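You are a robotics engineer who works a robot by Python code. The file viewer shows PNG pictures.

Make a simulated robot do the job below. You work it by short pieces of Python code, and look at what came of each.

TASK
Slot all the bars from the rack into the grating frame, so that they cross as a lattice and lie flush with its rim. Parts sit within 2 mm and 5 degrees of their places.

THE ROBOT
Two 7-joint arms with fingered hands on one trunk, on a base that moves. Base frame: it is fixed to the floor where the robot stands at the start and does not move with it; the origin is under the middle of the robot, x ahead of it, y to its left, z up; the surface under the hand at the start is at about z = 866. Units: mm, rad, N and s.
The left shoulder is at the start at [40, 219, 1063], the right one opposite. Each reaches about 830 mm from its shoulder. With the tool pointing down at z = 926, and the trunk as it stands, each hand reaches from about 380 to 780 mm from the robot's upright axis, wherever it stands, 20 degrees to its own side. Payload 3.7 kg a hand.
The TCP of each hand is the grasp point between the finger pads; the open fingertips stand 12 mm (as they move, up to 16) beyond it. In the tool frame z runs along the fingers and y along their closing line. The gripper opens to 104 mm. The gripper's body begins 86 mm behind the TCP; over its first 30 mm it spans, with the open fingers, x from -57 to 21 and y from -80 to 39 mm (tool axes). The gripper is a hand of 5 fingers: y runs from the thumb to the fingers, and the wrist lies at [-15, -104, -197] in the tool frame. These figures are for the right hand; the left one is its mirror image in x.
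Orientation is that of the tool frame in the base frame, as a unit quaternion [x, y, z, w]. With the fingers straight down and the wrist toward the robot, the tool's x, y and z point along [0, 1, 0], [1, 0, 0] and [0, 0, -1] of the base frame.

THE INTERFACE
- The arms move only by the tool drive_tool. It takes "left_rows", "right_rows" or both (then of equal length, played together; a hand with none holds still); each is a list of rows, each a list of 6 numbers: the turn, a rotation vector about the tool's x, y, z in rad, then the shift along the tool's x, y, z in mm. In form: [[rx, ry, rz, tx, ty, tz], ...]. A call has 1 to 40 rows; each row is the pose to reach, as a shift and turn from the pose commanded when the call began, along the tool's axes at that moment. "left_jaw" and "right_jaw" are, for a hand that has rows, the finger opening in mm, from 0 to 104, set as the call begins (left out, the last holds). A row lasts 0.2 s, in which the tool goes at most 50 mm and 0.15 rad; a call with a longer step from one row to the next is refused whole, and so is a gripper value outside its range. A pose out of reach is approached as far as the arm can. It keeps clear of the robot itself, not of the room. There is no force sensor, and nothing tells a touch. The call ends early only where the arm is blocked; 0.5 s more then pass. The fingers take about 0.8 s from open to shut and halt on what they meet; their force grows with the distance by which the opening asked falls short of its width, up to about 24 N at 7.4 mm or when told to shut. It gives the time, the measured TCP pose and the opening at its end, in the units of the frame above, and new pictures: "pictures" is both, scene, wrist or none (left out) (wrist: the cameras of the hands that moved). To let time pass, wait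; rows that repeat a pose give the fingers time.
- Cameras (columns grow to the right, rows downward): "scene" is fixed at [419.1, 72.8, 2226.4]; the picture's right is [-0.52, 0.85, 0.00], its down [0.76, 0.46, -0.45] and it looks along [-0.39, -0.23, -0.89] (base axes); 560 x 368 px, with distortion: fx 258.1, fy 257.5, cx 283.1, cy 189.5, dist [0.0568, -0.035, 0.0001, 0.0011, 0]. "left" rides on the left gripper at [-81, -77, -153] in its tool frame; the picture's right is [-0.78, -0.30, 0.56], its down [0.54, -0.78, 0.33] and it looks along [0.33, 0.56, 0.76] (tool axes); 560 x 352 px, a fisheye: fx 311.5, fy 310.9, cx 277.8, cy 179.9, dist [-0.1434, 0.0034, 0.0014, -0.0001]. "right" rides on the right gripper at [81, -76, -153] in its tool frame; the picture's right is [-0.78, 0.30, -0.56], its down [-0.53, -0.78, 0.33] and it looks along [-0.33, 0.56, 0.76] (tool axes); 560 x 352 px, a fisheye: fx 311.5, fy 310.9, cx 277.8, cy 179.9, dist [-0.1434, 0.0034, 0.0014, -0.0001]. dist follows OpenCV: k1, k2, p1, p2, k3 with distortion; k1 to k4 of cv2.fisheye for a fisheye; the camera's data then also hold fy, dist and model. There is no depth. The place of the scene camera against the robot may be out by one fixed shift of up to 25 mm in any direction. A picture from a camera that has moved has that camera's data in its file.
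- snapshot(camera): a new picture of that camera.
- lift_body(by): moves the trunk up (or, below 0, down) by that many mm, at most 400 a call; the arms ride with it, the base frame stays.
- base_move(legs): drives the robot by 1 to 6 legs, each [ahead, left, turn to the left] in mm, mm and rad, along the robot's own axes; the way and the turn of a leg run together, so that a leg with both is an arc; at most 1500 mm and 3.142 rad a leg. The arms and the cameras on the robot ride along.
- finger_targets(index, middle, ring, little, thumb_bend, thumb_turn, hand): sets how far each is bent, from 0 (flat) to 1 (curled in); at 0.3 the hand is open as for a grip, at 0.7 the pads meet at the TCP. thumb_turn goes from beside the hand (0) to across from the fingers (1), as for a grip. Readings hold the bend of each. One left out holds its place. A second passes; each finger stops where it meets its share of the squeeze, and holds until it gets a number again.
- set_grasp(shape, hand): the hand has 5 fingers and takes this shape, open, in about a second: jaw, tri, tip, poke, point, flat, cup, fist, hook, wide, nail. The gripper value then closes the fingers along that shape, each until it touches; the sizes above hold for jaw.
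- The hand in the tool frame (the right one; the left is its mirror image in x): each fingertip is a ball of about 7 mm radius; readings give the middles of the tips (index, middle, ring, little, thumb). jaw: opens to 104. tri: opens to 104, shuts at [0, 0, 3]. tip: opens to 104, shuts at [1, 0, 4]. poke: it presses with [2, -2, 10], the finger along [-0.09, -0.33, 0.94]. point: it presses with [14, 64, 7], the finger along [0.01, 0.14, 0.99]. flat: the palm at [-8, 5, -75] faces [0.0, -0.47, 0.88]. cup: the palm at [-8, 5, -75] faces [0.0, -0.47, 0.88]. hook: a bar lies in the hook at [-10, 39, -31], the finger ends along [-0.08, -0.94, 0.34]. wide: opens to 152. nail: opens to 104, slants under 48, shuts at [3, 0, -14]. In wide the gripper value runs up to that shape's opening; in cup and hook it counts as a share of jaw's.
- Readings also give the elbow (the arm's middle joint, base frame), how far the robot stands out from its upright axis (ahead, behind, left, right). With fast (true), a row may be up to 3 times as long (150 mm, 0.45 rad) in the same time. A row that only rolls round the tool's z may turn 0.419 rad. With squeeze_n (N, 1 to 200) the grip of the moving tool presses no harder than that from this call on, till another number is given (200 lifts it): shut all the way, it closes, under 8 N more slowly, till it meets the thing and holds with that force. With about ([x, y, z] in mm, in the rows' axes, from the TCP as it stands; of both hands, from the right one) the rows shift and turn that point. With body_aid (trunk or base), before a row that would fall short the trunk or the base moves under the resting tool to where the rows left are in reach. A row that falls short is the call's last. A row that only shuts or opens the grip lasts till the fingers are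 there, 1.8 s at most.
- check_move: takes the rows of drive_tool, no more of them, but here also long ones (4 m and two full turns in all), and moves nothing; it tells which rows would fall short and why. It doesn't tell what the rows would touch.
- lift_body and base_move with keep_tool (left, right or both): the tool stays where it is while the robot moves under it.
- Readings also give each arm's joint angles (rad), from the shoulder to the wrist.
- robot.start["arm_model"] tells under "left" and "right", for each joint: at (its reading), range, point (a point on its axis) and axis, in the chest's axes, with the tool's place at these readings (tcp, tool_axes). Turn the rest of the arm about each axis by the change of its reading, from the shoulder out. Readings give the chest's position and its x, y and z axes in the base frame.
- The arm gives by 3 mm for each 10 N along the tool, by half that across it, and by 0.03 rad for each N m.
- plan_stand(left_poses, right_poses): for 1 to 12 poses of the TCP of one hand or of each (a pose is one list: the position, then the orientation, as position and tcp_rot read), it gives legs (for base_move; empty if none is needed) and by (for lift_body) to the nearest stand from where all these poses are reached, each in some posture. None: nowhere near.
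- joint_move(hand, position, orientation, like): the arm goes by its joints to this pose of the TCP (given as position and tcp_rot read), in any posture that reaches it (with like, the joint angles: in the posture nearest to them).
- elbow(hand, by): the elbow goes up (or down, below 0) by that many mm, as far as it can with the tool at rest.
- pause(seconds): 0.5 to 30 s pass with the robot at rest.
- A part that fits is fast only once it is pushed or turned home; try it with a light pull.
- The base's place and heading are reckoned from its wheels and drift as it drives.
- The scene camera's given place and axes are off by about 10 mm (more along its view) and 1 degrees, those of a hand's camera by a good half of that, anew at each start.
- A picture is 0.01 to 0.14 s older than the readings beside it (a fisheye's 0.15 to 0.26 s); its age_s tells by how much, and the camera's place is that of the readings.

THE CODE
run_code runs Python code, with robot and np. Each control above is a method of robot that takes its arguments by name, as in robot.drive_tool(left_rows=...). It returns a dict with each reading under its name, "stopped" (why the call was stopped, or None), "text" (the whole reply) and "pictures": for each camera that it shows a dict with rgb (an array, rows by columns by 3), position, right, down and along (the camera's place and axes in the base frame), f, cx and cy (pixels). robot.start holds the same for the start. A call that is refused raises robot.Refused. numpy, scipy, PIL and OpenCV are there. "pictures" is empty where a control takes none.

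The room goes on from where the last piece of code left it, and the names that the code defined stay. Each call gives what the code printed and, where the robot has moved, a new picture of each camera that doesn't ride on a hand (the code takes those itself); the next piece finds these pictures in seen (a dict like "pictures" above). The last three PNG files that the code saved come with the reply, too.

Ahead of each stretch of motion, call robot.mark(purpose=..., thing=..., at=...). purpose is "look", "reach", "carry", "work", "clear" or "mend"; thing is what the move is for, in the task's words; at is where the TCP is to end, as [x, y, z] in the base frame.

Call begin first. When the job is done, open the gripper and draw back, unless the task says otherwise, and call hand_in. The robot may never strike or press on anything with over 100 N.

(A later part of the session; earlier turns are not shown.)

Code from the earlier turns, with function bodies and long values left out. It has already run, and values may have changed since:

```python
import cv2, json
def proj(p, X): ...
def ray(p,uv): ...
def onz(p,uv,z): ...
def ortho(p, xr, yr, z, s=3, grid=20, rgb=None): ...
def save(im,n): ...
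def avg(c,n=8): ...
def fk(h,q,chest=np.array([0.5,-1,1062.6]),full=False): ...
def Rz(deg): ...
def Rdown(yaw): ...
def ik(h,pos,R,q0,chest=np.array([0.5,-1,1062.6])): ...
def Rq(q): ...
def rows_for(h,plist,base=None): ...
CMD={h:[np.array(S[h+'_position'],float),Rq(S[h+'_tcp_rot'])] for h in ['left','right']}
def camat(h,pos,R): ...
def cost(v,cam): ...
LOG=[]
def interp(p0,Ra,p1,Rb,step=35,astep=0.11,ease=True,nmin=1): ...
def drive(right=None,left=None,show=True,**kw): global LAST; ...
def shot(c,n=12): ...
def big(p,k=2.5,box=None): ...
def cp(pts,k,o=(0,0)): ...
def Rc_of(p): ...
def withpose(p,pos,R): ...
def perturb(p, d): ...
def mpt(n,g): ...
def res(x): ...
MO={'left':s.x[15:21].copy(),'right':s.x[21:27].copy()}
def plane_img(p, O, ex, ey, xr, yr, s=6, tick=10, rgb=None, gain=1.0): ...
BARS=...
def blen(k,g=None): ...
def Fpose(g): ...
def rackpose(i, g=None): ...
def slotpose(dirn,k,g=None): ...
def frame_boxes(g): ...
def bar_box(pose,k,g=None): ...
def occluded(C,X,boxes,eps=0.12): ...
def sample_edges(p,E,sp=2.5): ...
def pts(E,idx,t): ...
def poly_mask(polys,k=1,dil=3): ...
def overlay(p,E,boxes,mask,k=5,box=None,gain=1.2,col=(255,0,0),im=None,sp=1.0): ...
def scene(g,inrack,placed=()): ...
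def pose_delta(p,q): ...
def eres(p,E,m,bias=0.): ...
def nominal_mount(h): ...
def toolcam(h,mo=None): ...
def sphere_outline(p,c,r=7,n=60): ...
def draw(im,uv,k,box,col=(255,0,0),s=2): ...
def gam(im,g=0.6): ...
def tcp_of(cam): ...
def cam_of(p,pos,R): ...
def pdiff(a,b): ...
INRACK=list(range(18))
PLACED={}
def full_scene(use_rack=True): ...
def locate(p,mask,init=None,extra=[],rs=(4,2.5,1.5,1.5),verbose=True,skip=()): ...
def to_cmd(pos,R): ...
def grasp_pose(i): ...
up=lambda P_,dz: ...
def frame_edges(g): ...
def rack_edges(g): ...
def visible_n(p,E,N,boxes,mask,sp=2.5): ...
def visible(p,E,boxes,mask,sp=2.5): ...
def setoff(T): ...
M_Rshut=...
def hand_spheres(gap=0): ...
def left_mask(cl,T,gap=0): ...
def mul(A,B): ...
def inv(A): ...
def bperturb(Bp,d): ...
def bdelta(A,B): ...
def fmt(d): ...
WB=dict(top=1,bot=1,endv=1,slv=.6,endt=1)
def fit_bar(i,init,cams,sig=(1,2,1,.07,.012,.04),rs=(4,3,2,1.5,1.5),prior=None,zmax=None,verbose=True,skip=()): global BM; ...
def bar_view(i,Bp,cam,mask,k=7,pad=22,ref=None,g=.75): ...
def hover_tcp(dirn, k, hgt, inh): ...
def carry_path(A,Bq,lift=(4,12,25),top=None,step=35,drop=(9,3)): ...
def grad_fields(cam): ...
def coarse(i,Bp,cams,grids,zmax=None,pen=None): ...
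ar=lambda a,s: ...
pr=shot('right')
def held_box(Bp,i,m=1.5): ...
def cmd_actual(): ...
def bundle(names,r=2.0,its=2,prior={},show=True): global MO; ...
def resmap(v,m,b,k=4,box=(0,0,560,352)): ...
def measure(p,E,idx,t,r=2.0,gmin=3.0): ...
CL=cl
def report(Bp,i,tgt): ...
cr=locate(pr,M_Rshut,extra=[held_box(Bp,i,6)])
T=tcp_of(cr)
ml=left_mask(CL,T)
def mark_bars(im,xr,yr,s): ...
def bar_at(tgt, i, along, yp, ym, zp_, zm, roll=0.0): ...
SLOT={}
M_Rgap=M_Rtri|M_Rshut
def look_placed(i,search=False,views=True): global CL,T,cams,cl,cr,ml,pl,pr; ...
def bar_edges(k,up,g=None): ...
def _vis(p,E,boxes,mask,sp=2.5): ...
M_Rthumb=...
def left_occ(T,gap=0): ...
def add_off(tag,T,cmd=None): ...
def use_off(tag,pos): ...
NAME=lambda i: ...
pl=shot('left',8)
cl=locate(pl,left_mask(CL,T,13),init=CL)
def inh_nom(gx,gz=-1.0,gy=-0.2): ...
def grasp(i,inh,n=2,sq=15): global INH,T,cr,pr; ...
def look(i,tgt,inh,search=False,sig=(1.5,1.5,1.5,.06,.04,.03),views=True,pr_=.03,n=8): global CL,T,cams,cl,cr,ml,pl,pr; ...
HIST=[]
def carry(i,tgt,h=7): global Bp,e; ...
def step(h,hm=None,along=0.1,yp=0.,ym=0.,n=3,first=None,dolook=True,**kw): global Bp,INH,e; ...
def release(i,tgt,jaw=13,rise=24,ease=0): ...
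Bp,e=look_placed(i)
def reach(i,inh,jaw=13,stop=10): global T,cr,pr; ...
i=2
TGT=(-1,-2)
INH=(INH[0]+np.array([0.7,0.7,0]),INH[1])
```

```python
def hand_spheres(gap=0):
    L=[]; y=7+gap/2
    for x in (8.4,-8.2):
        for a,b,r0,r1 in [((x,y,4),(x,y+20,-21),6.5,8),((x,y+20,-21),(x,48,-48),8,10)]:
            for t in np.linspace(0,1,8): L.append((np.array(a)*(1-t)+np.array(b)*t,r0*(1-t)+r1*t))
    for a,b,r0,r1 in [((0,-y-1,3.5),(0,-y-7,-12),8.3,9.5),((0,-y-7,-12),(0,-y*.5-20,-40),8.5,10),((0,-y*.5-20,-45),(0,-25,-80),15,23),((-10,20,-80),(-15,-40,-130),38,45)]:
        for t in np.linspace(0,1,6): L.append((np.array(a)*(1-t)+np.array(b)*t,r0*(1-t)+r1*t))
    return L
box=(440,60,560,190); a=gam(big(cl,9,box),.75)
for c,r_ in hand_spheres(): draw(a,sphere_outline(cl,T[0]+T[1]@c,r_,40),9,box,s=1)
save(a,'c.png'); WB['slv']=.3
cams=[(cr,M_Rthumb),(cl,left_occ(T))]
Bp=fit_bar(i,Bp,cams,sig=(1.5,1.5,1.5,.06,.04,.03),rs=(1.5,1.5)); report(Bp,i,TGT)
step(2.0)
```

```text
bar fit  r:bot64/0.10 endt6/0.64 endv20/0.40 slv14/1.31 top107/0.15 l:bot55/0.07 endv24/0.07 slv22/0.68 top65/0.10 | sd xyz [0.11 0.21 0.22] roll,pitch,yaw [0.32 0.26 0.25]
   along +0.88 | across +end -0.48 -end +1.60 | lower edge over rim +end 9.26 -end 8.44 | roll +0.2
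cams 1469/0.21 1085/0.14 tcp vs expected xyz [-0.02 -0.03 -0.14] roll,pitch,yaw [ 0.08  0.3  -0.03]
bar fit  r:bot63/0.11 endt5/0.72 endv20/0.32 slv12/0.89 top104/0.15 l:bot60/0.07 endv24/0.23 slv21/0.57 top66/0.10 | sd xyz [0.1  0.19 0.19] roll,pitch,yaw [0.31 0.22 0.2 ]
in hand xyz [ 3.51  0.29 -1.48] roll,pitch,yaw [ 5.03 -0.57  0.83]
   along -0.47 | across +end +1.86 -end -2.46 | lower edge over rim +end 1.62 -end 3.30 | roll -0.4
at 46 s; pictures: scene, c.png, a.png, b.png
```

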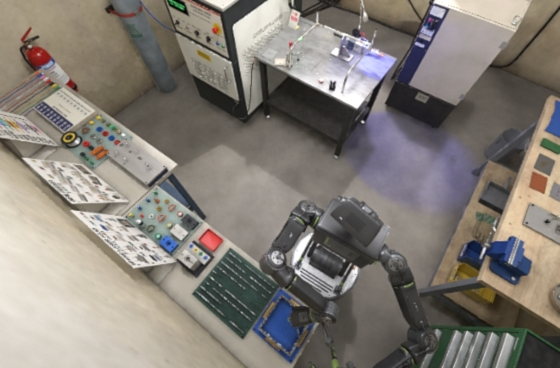

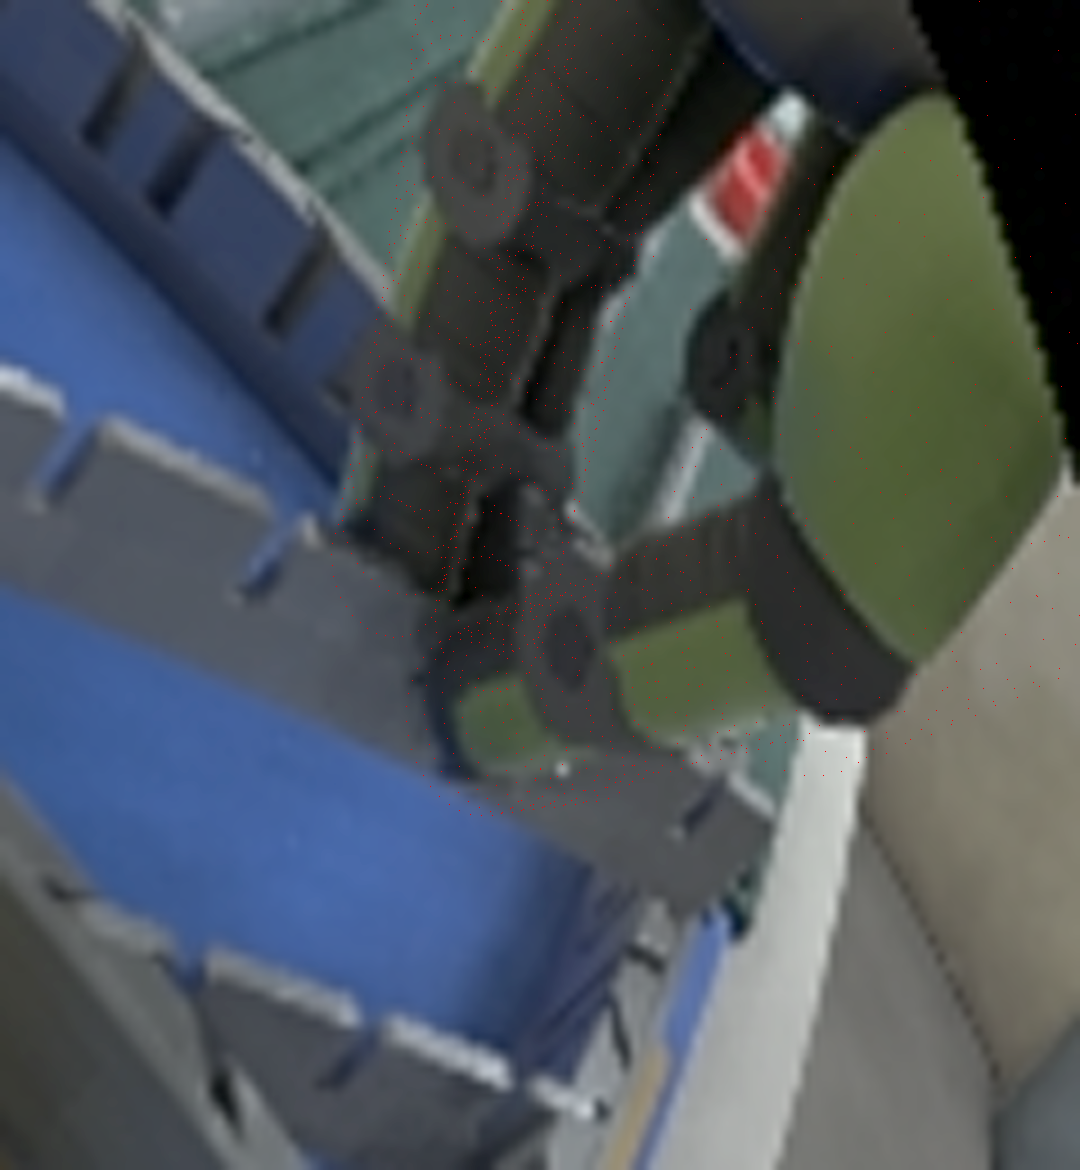

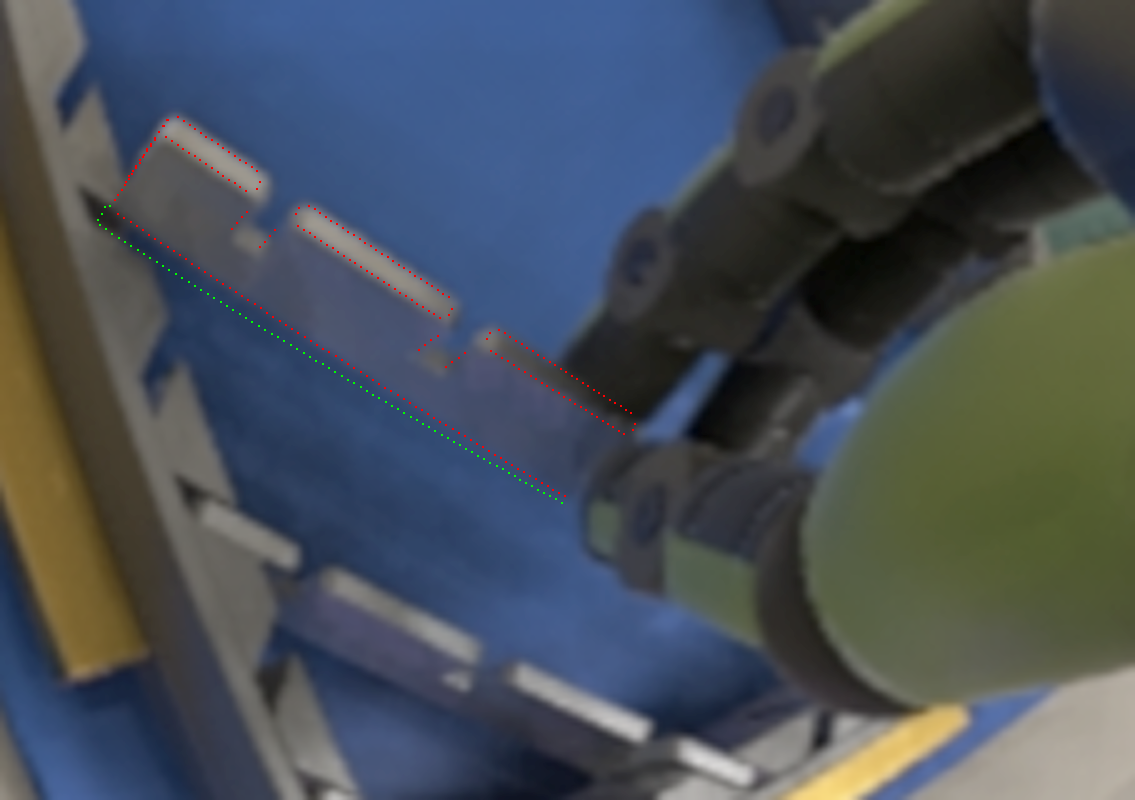

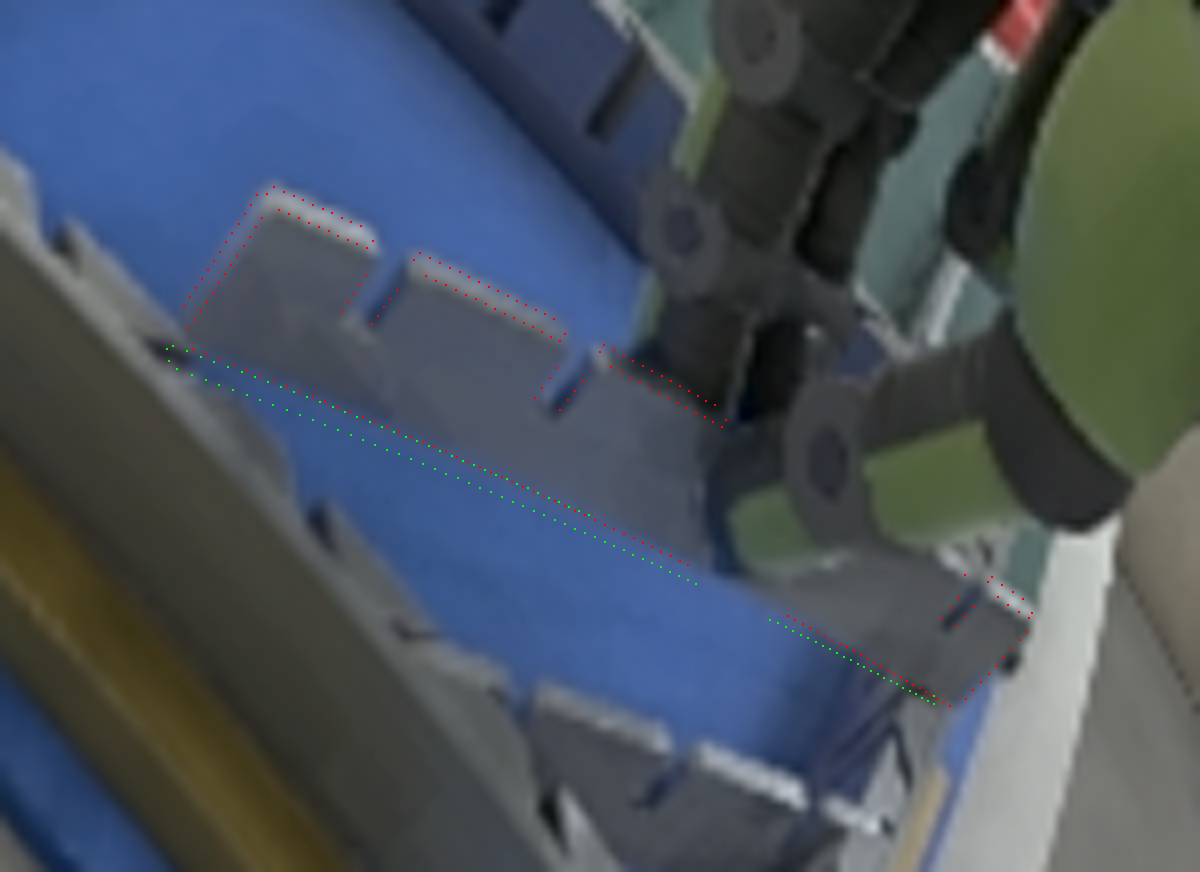

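```python
for l in LOG[-4:]: print(l[1]['t'],l[1]['right_fingertips'],l[1]['right_bend'],l[1]['right_finger_gap'])
INH=mul(inv(T),Bp); setoff(T)
LAST=robot.pause(seconds=1.0); print(LAST['right_fingertips'],LAST['right_bend'])
Bp,e=look(i,TGT,INH,views=False)
```

```text
39.3 [[8.7, 14.3, 4.6], [-8.1, 14.1, 4.1], [-25.1, -7.1, -55.2], [-36.9, -8.0, -62.4], [0.3, -15.3, 3.6]] [0.65, 0.65, 0.95, 0.96, 0.64, 1.0] 14.4
40.4 [[8.2, 5.9, 3.6], [-8.2, 5.8, 4.4], [-25.3, -6.9, -57.7], [-36.2, -7.7, -64.6], [-0.1, -6.7, 3.0]] [0.7, 0.7, 0.97, 0.98, 0.7, 1.0] 0.0
44.6 [[8.3, 5.9, 3.7], [-8.2, 5.8, 4.4], [-26.3, -4.1, -66.4], [-36.7, -4.4, -71.8], [-0.1, -6.7, 3.0]] [0.7, 0.7, 1.0, 1.0, 0.7, 1.0] 0.0
45.7 [[8.3, 5.9, 3.7], [-9.9, 5.6, 3.9], [-26.3, -4.1, -66.4], [-36.7, -4.4, -71.8], [-0.1, -6.7, 3.0]] [0.7, 0.7, 1.0, 1.0, 0.71, 1.0] 0.0
[[8.3, 5.9, 3.7], [-9.9, 5.6, 3.9], [-26.3, -4.1, -66.4], [-36.7, -4.4, -71.8], [-0.1, -6.7, 3.0]] [0.7, 0.7, 1.0, 1.0, 0.71, 1.0]
cams 1502/0.22 1082/0.14 tcp vs expected xyz [-0.55 -0.38  0.14] roll,pitch,yaw [ 0.04 -0.01 -0.01]
bar fit  r:bot64/0.13 endt5/0.61 endv20/0.27 slv11/0.93 top105/0.15 l:bot60/0.07 endv24/0.20 slv22/0.64 top64/0.11 | sd xyz [0.11 0.18 0.19] roll,pitch,yaw [0.31 0.22 0.2 ]
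in hand xyz [ 3.48  0.25 -1.44] roll,pitch,yaw [ 5.07 -0.65  0.95]
   along -1.07 | across +end +1.57 -end -3.04 | lower edge over rim +end 1.30 -end 3.18 | roll -0.3
at 47 s; pictures: scene
```

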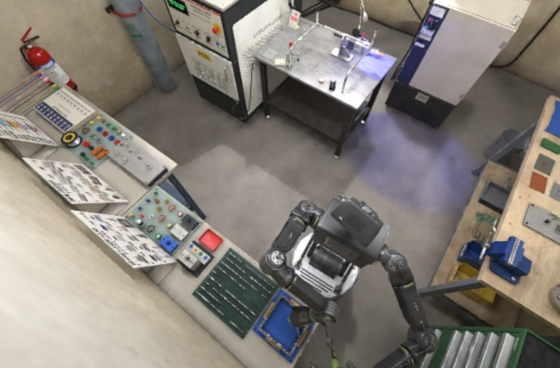

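```python
step(1.2,n=3)
```

```text
cams 1451/0.19 1091/0.14 tcp vs expected xyz [-0.16  0.78 -0.58] roll,pitch,yaw [ 0.03 -0.13  0.17]
bar fit  r:bot63/0.10 endt4/0.53 endv19/0.46 slv12/1.02 top105/0.16 l:bot59/0.08 endv27/0.23 slv20/0.54 top62/0.11 | sd xyz [0.12 0.18 0.19] roll,pitch,yaw [0.31 0.22 0.2 ]
in hand xyz [ 3.47  0.19 -1.56] roll,pitch,yaw [ 5.06 -0.64  0.77]
   along -0.10 | across +end +0.66 -end +0.67 | lower edge over rim +end 1.82 -end 2.08 | roll +0.0
at 48 s; pictures: scene, a.png, b.png
```

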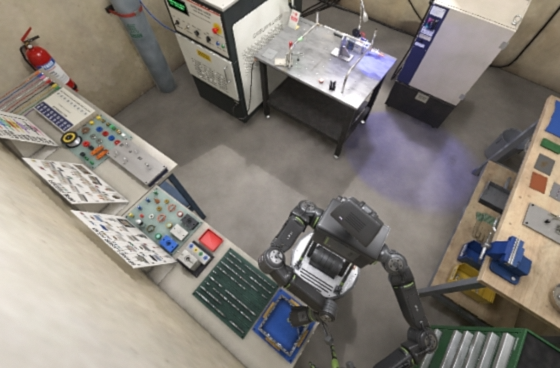

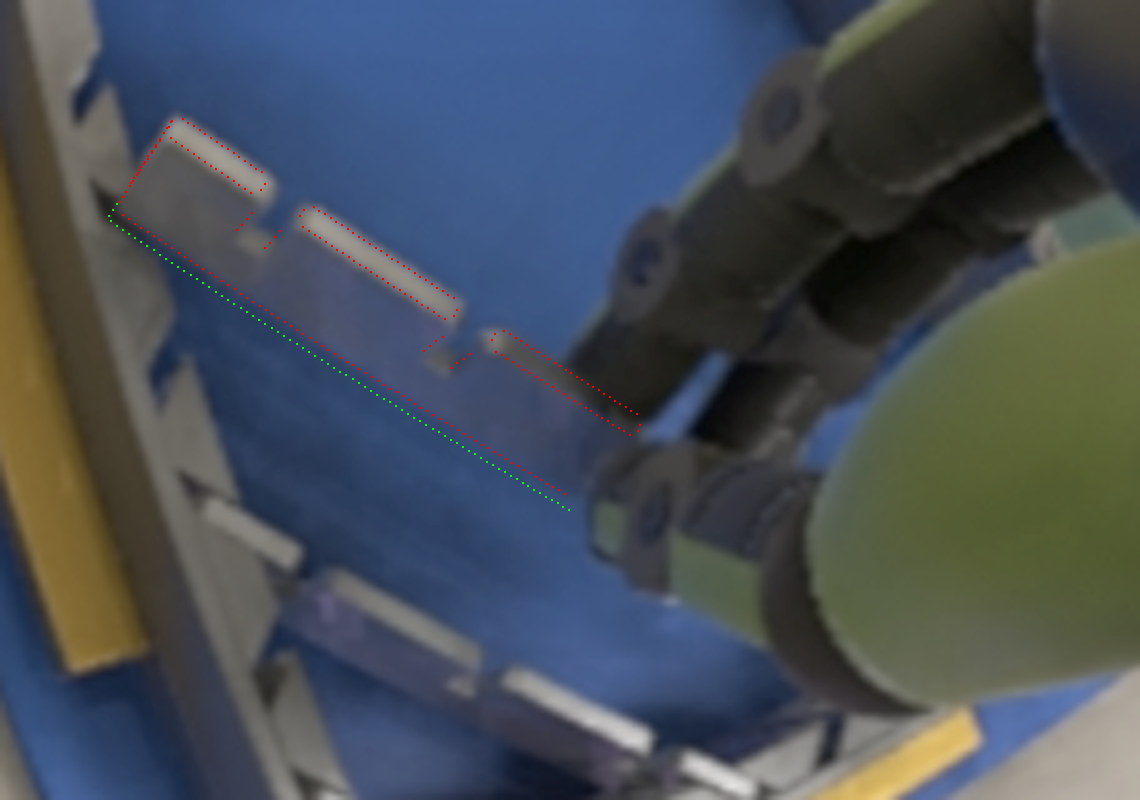

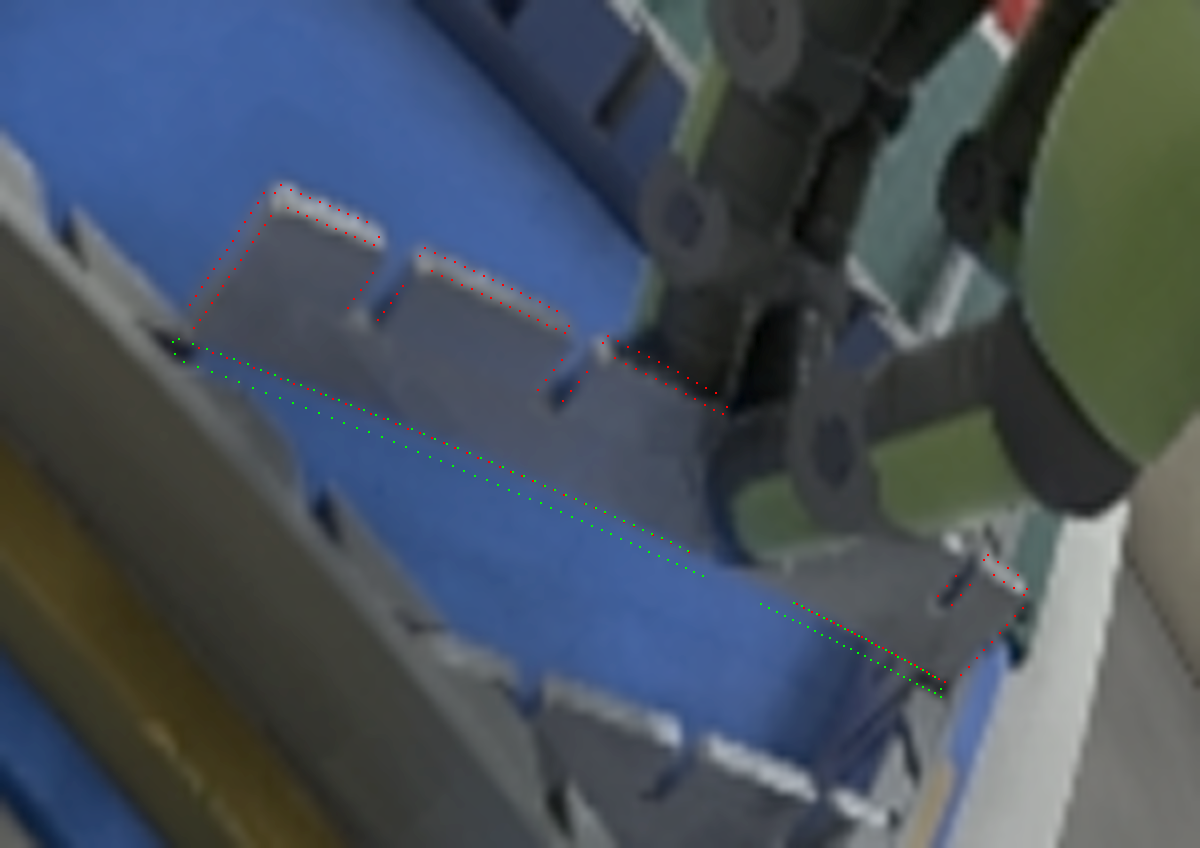

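```python
step(-3,first=0.6,along=0,yp=.15,ym=.15)
```

```text
cams 1454/0.19 1078/0.14 tcp vs expected xyz [-0.08 -0.89  0.61] roll,pitch,yaw [ 0.06 -0.04 -0.07]
bar fit  r:bot53/0.11 endt4/0.32 endv16/0.60 slv13/0.98 top110/0.16 l:bot43/0.20 endv18/0.09 slv17/0.58 top54/0.61 | sd xyz [0.13 0.21 0.25] roll,pitch,yaw [0.39 0.3  0.21]
in hand xyz [ 3.11  0.69 -1.02] roll,pitch,yaw [5.62 0.37 1.38]
   along -0.09 | across +end +0.24 -end -0.95 | lower edge over rim +end -3.04 -end -5.33 | roll +0.6
at 49 s; pictures: scene, a.png, b.png
```

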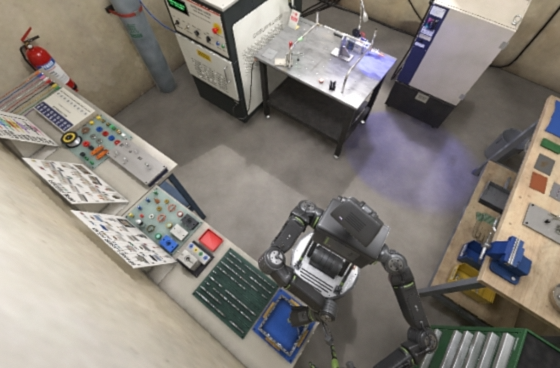

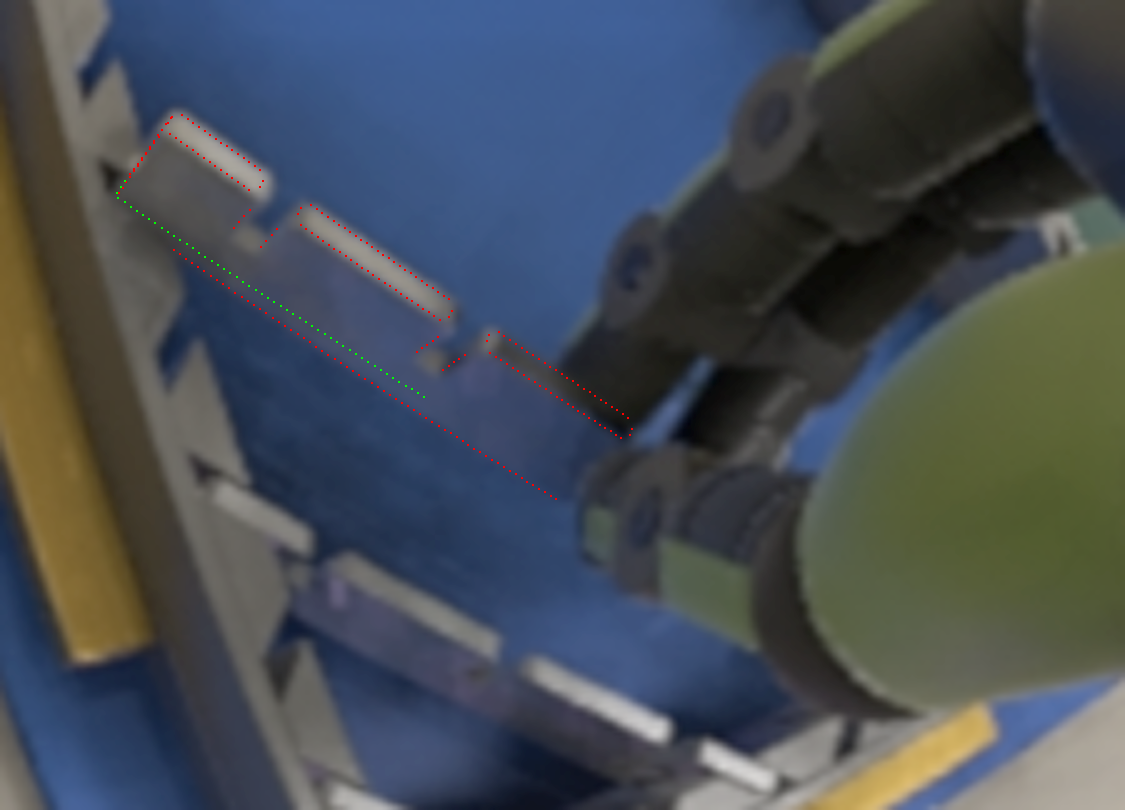

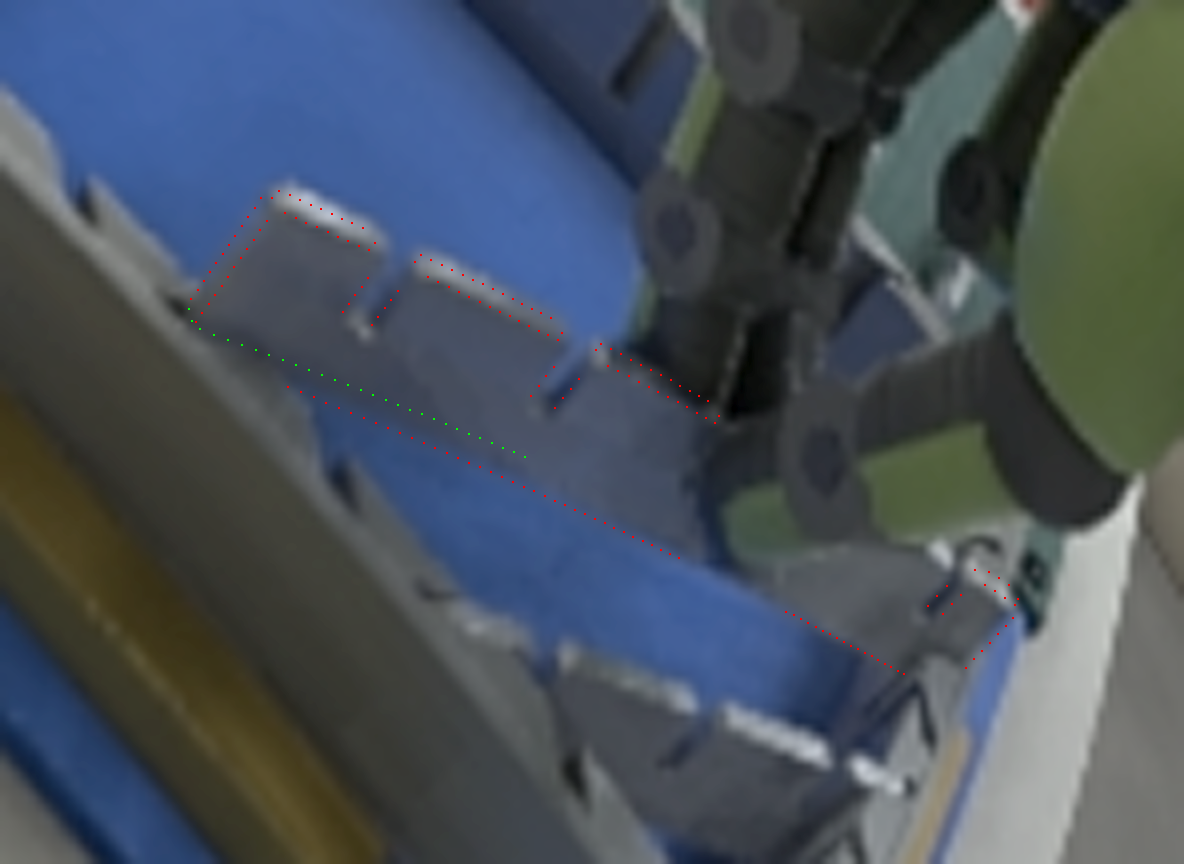

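```python
def refit(pr_=.05,views=True):
    global Bp,e
    L=blen(BARS[i][2])/2; sa=min(.01,.5/L)
    Bc,d=coarse(i,Bp,cams,[ar(1,.5),ar(1.5,.5),ar(2,.5),ar(.03,.03),ar(pr_,sa),ar(3*sa,sa)]); print('coarse',fmt(d))
    Bp=fit_bar(i,Bc,cams,sig=(1.5,1.5,1.5,.06,.04,.03),rs=(1.5,1.5,1.5)); print('in hand',fmt(bdelta(T,Bp))); e=report(Bp,i,TGT)
    if views: save(bar_view(i,Bp,*cams[0],ref=slotpose(*TGT)),'a.png');save(bar_view(i,Bp,*cams[1],ref=slotpose(*TGT)),'b.png')
refit()
```

```text
coarse xyz [ 0.  -0.5 -0.5] roll,pitch,yaw [ 0.    0.99 -0.43]
bar fit  r:bot53/0.14 endt5/0.27 endv21/0.47 slv14/1.00 top111/0.16 l:bot47/0.07 endv22/0.17 slv21/0.41 top62/0.13 | sd xyz [0.12 0.17 0.19] roll,pitch,yaw [0.37 0.22 0.18]
in hand xyz [ 3.28  0.26 -1.63] roll,pitch,yaw [5.39 1.24 1.  ]
   along +0.36 | across +end -0.66 -end -0.86 | lower edge over rim +end -1.45 -end -5.75 | roll +0.4
at 49 s; pictures: a.png, b.png
```

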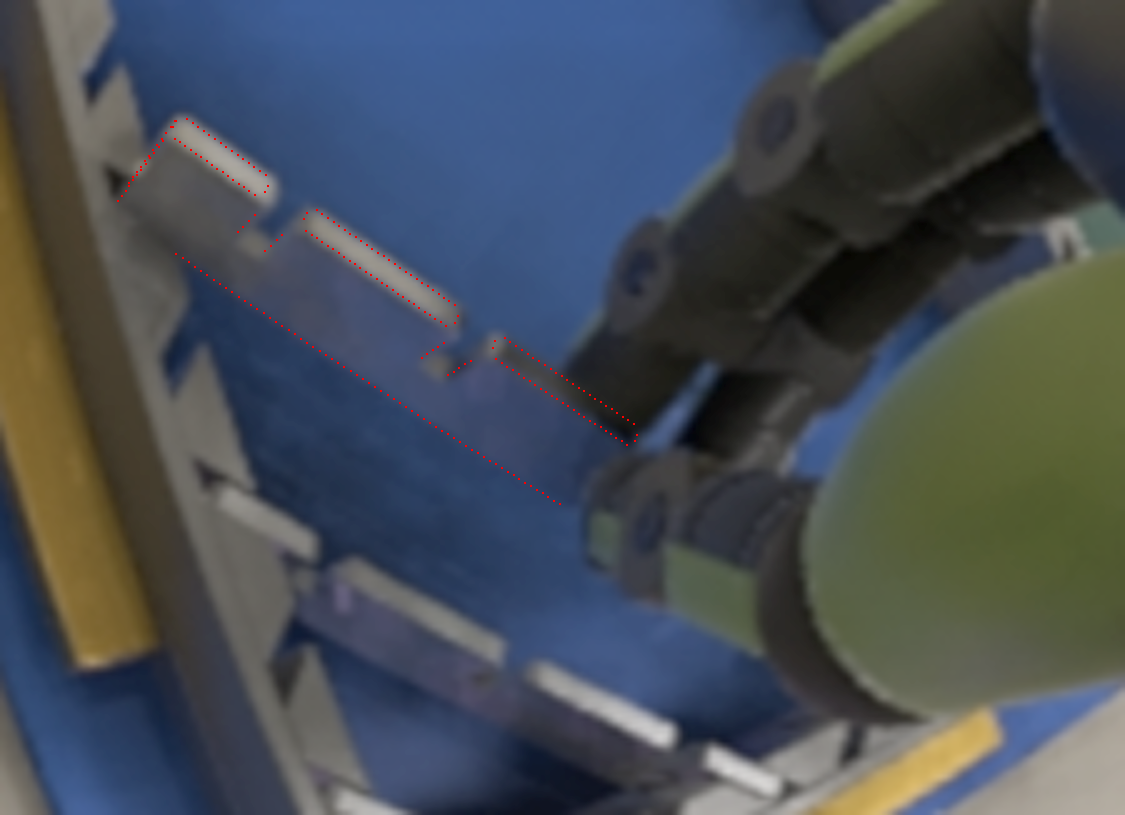

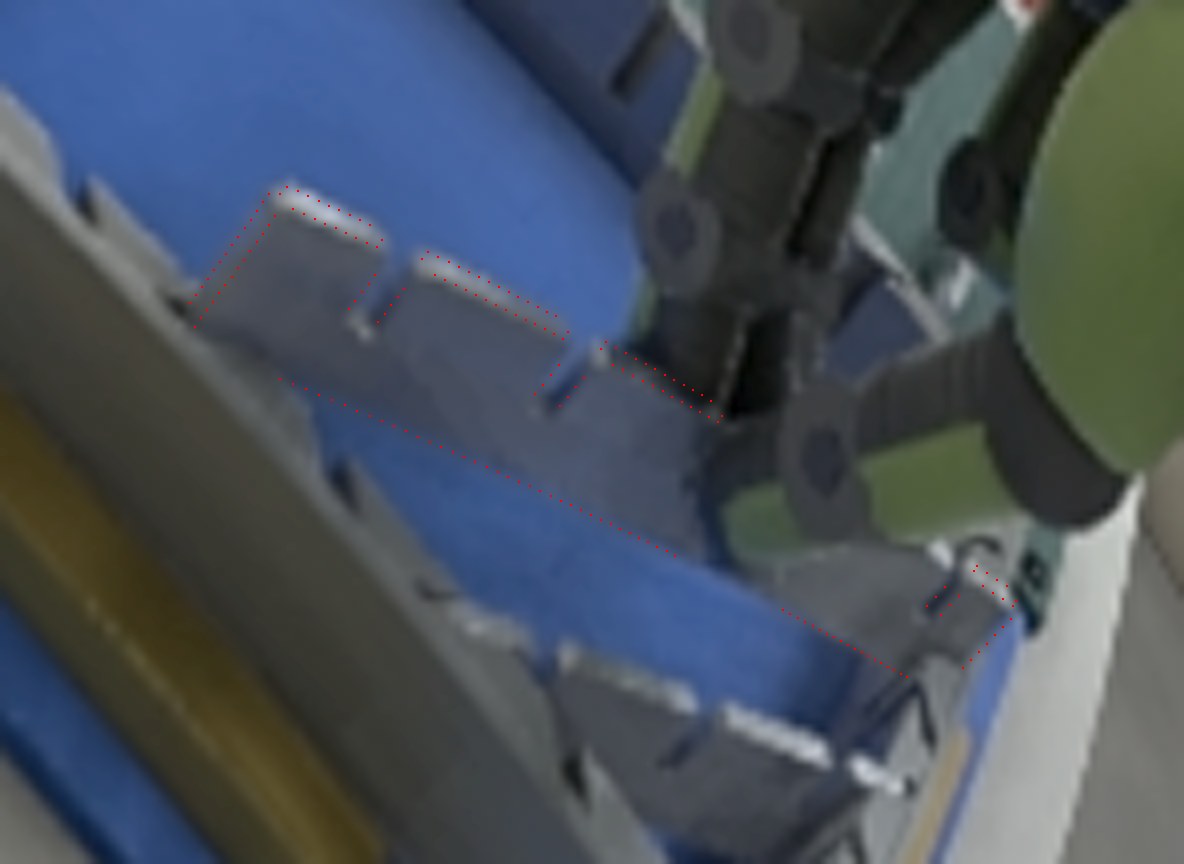

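```python
def look(i,tgt,inh,search=True,sig=(1.5,1.5,1.5,.06,.04,.03),views=True,pr_=.05,n=8,wide=False):
    global CL,pr,pl,cr,cl,ml,T,cams
    pr=shot('right',n);pl=shot('left',n)
    Tg=cmd_actual(); T0=tcp_of(perturb(pr,MO['right']))
    cr=locate(pr,M_Rshut,extra=[held_box(mul(T0,inh),i,4)],verbose=False); T=tcp_of(cr)
    ml=left_mask(CL,T); cl=locate(pl,ml,init=CL,extra=[held_box(mul(T,inh),i,3)],rs=(2.5,1.5,1.5),verbose=False); CL=cl
    print(f"cams {cr['fit'][0]}/{cr['fit'][1]:.2f} {cl['fit'][0]}/{cl['fit'][1]:.2f}",'tcp vs expected',fmt(bdelta(Tg,T)))
    B0_=mul(T,inh); Bc=B0_; cams=[(cr,M_Rthumb),(cl,left_occ(T))]
    if search:
        L=blen(BARS[i][2])/2; sa=min(.015,.6/L); na=lambda a:np.round(a/sa)*sa
        g=[ar(1,.5),ar(2.4,.4),ar(1.5,.5),ar(.06,.03),ar(na(.025),sa),ar(na(.03),sa)] if wide else [ar(.5,.5),ar(1,.5),ar(1.5,.5),[0],ar(na(max(pr_*41/max(L,41)*1.5,.03)),sa),ar(na(.03),sa)]
        Bc,d=coarse(i,B0_,cams,g)
    Bp=fit_bar(i,Bc,cams,sig=sig,rs=(1.5,1.5,1.5),prior=B0_)
    print('in hand',fmt(bdelta(T,Bp))); e=report(Bp,i,tgt)
    if views:
        a=bar_view(i,Bp,*cams[0],ref=slotpose(*tgt));b=bar_view(i,Bp,*cams[1],ref=slotpose(*tgt))
        a,b=[cv2.resize(x,None,fx=min(800/x.shape[1],700/x.shape[0]),fy=min(800/x.shape[1],700/x.shape[0]),interpolation=cv2.INTER_AREA) for x in (a,b)]
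        im=np.zeros((max(len(a),len(b)),a.shape[1]+b.shape[1],3),np.uint8); im[:len(a),:a.shape[1]]=a; im[:len(b),a.shape[1]:]=b; save(im,'a.png')
    HIST.append(dict(i=i,cmd=(CMD['right'][0].copy(),CMD['right'][1].copy()),T=T,Bp=Bp,e=e,q=LAST['right_joint angles'],t=LAST['t'],cr=cr,cl=cl))
    return Bp,e
def carry(i,tgt,h=7):
    global Bp,e
    tag='f%+d'%tgt[0]
    aim=hover_tcp(*tgt,h,INH); use_off(tag,aim[0]); hp_=to_cmd(*aim)
    path=carry_path(CMD['right'],hp_,lift=(4,13,27,41),drop=(10,3))
    ck=robot.check_move(right_rows=rows_for('right',path))['text']
    if not ck.startswith('every row'): print(ck); raise RuntimeError('reach')
    if i in INRACK: INRACK.remove(i)
    robot.mark(purpose='carry',thing=NAME(i)+' to its pockets in the frame',at=(hp_[0]-[0,0,h+8]).tolist())
    r=drive(right=path,show=False); print(r['right_fingertips'][:2],r['right_fingertips'][4],r['right_joint angles'])
    Bp,e=look(i,tgt,INH,wide=True); add_off(tag,T)
INH=mul(inv(T),Bp); setoff(T)
path=[to_cmd(*mul(bar_at(TGT,i,*a),inv(INH))) for a in [(0.2,0.1,-.1,-1.8,-5.5),(0.1,0,0,-4,-5.5),(0,0,0,-6,-6)]]
drive(right=path,show=False); Bp,e=look(i,TGT,INH)
```

```text
cams 1462/0.20 1086/0.14 tcp vs expected xyz [-0.12  0.1  -1.84] roll,pitch,yaw [-0.29  0.99 -0.22]
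bar fit  r:bot52/0.12 endt6/0.64 endv17/0.26 slv13/1.01 top108/0.16 l:bot46/0.09 endv21/0.15 slv21/0.50 top63/0.11 | sd xyz [0.12 0.18 0.21] roll,pitch,yaw [0.37 0.24 0.19]
in hand xyz [ 3.43  0.28 -1.47] roll,pitch,yaw [ 5.91 -0.18  1.76]
   along -0.10 | across +end +0.44 -end -0.74 | lower edge over rim +end -4.74 -end -3.77 | roll +0.2
at 50 s; pictures: scene, a.png
```

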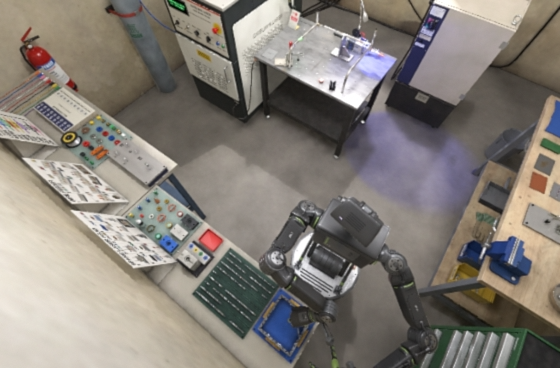

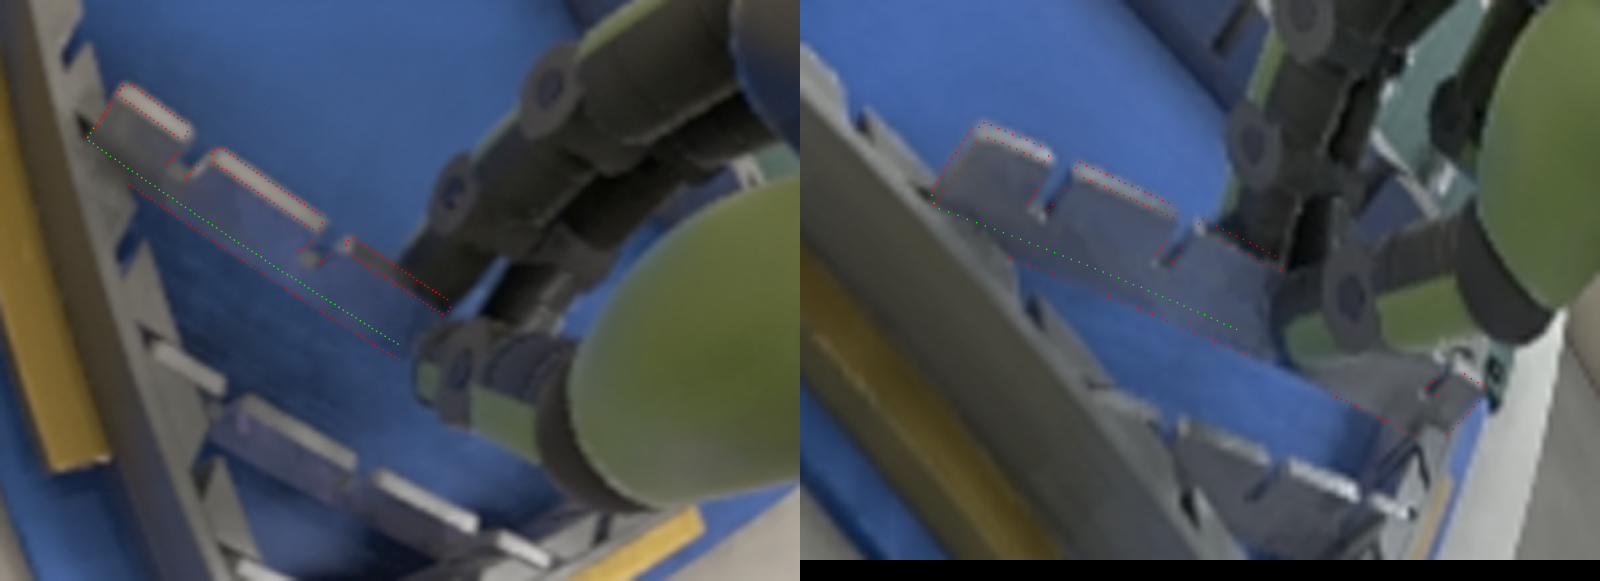

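```python
def release(i,tgt,jaw=10,rise=24,ease=0):
    A=tuple(CMD['right']); path=[up(A,ease),up(A,ease),up(A,5),up(A,min(14,rise*.7)),up(A,rise)]
    robot.mark(purpose='clear',thing=NAME(i)+' in the frame',at=path[-1][0].tolist())
    r=drive(right=path,right_jaw=jaw,show=False); print(r['right_fingertips'][:2],r['right_fingertips'][4]); PLACED[i]=slotpose(*tgt); SLOT[i]=tgt
def two(a,b,n='a.png'):
    a,b=[cv2.resize(x,None,fx=min(800/x.shape[1],700/x.shape[0]),fy=min(800/x.shape[1],700/x.shape[0]),interpolation=cv2.INTER_AREA) for x in (a,b)]
    im=np.zeros((max(len(a),len(b)),a.shape[1]+b.shape[1],3),np.uint8); im[:len(a),:a.shape[1]]=a; im[:len(b),a.shape[1]:]=b; save(im,n)
def look_placed(i,search=True,views=True):
    global CL,pr,pl,cr,cl,ml,T,cams
    pr=shot('right',8);pl=shot('left',8); tgt=SLOT[i]
    cr=locate(pr,M_Rgap,verbose=False); T=tcp_of(cr); ml=left_mask(CL,T,10); cl=locate(pl,ml,init=CL,rs=(2.5,1.5,1.5),verbose=False); CL=cl
    print(f"cams {cr['fit'][0]}/{cr['fit'][1]:.2f} {cl['fit'][0]}/{cl['fit'][1]:.2f}",'tcp vs expected',fmt(bdelta(cmd_actual(),T)))
    cams=[(cr,M_Rgap),(cl,left_occ(T,10))]; Bc=slotpose(*tgt); L=blen(BARS[i][2])/2
    if search: Bc,d=coarse(i,up(Bc,.3),cams,[ar(1,.5),ar(.5,.5),np.arange(-14,1,.5),[0],ar(min(.15,9/L),.6/L),[0]],zmax=2)
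    Bp=fit_bar(i,Bc,cams,sig=(1,1,2,.03,.05,.02),rs=(1.5,1.5,1.5))
    e=report(Bp,i,tgt)
    if views: two(bar_view(i,Bp,*cams[0]),bar_view(i,Bp,*cams[1]),'b.png')
    return Bp,e
step(-18.5,n=4,along=0,dolook=False); print(np.array(LAST['right_position'])-CMD['right'][0])
release(i,TGT); Bp,e=look_placed(i)
```

```text
[-1.657  1.937  0.505]
[[8.8, 11.4, 4.0], [-9.3, 12.4, 4.4]] [0.3, -13.3, 2.8]
cams 1312/0.19 1139/0.15 tcp vs expected xyz [-0.67 -0.67  2.64] roll,pitch,yaw [ 0.34 -0.69  0.13]
bar fit  r:bot50/0.06 endt4/0.54 slv16/0.36 top92/0.13 l:bot40/0.17 slv21/0.20 top69/0.11 | sd xyz [0.3  0.22 0.26] roll,pitch,yaw [0.31 0.39 0.33]
   along -0.70 | across +end -0.07 -end +0.08 | lower edge over rim +end -20.17 -end -19.87 | roll -0.5
at 53 s; pictures: scene, b.png
```

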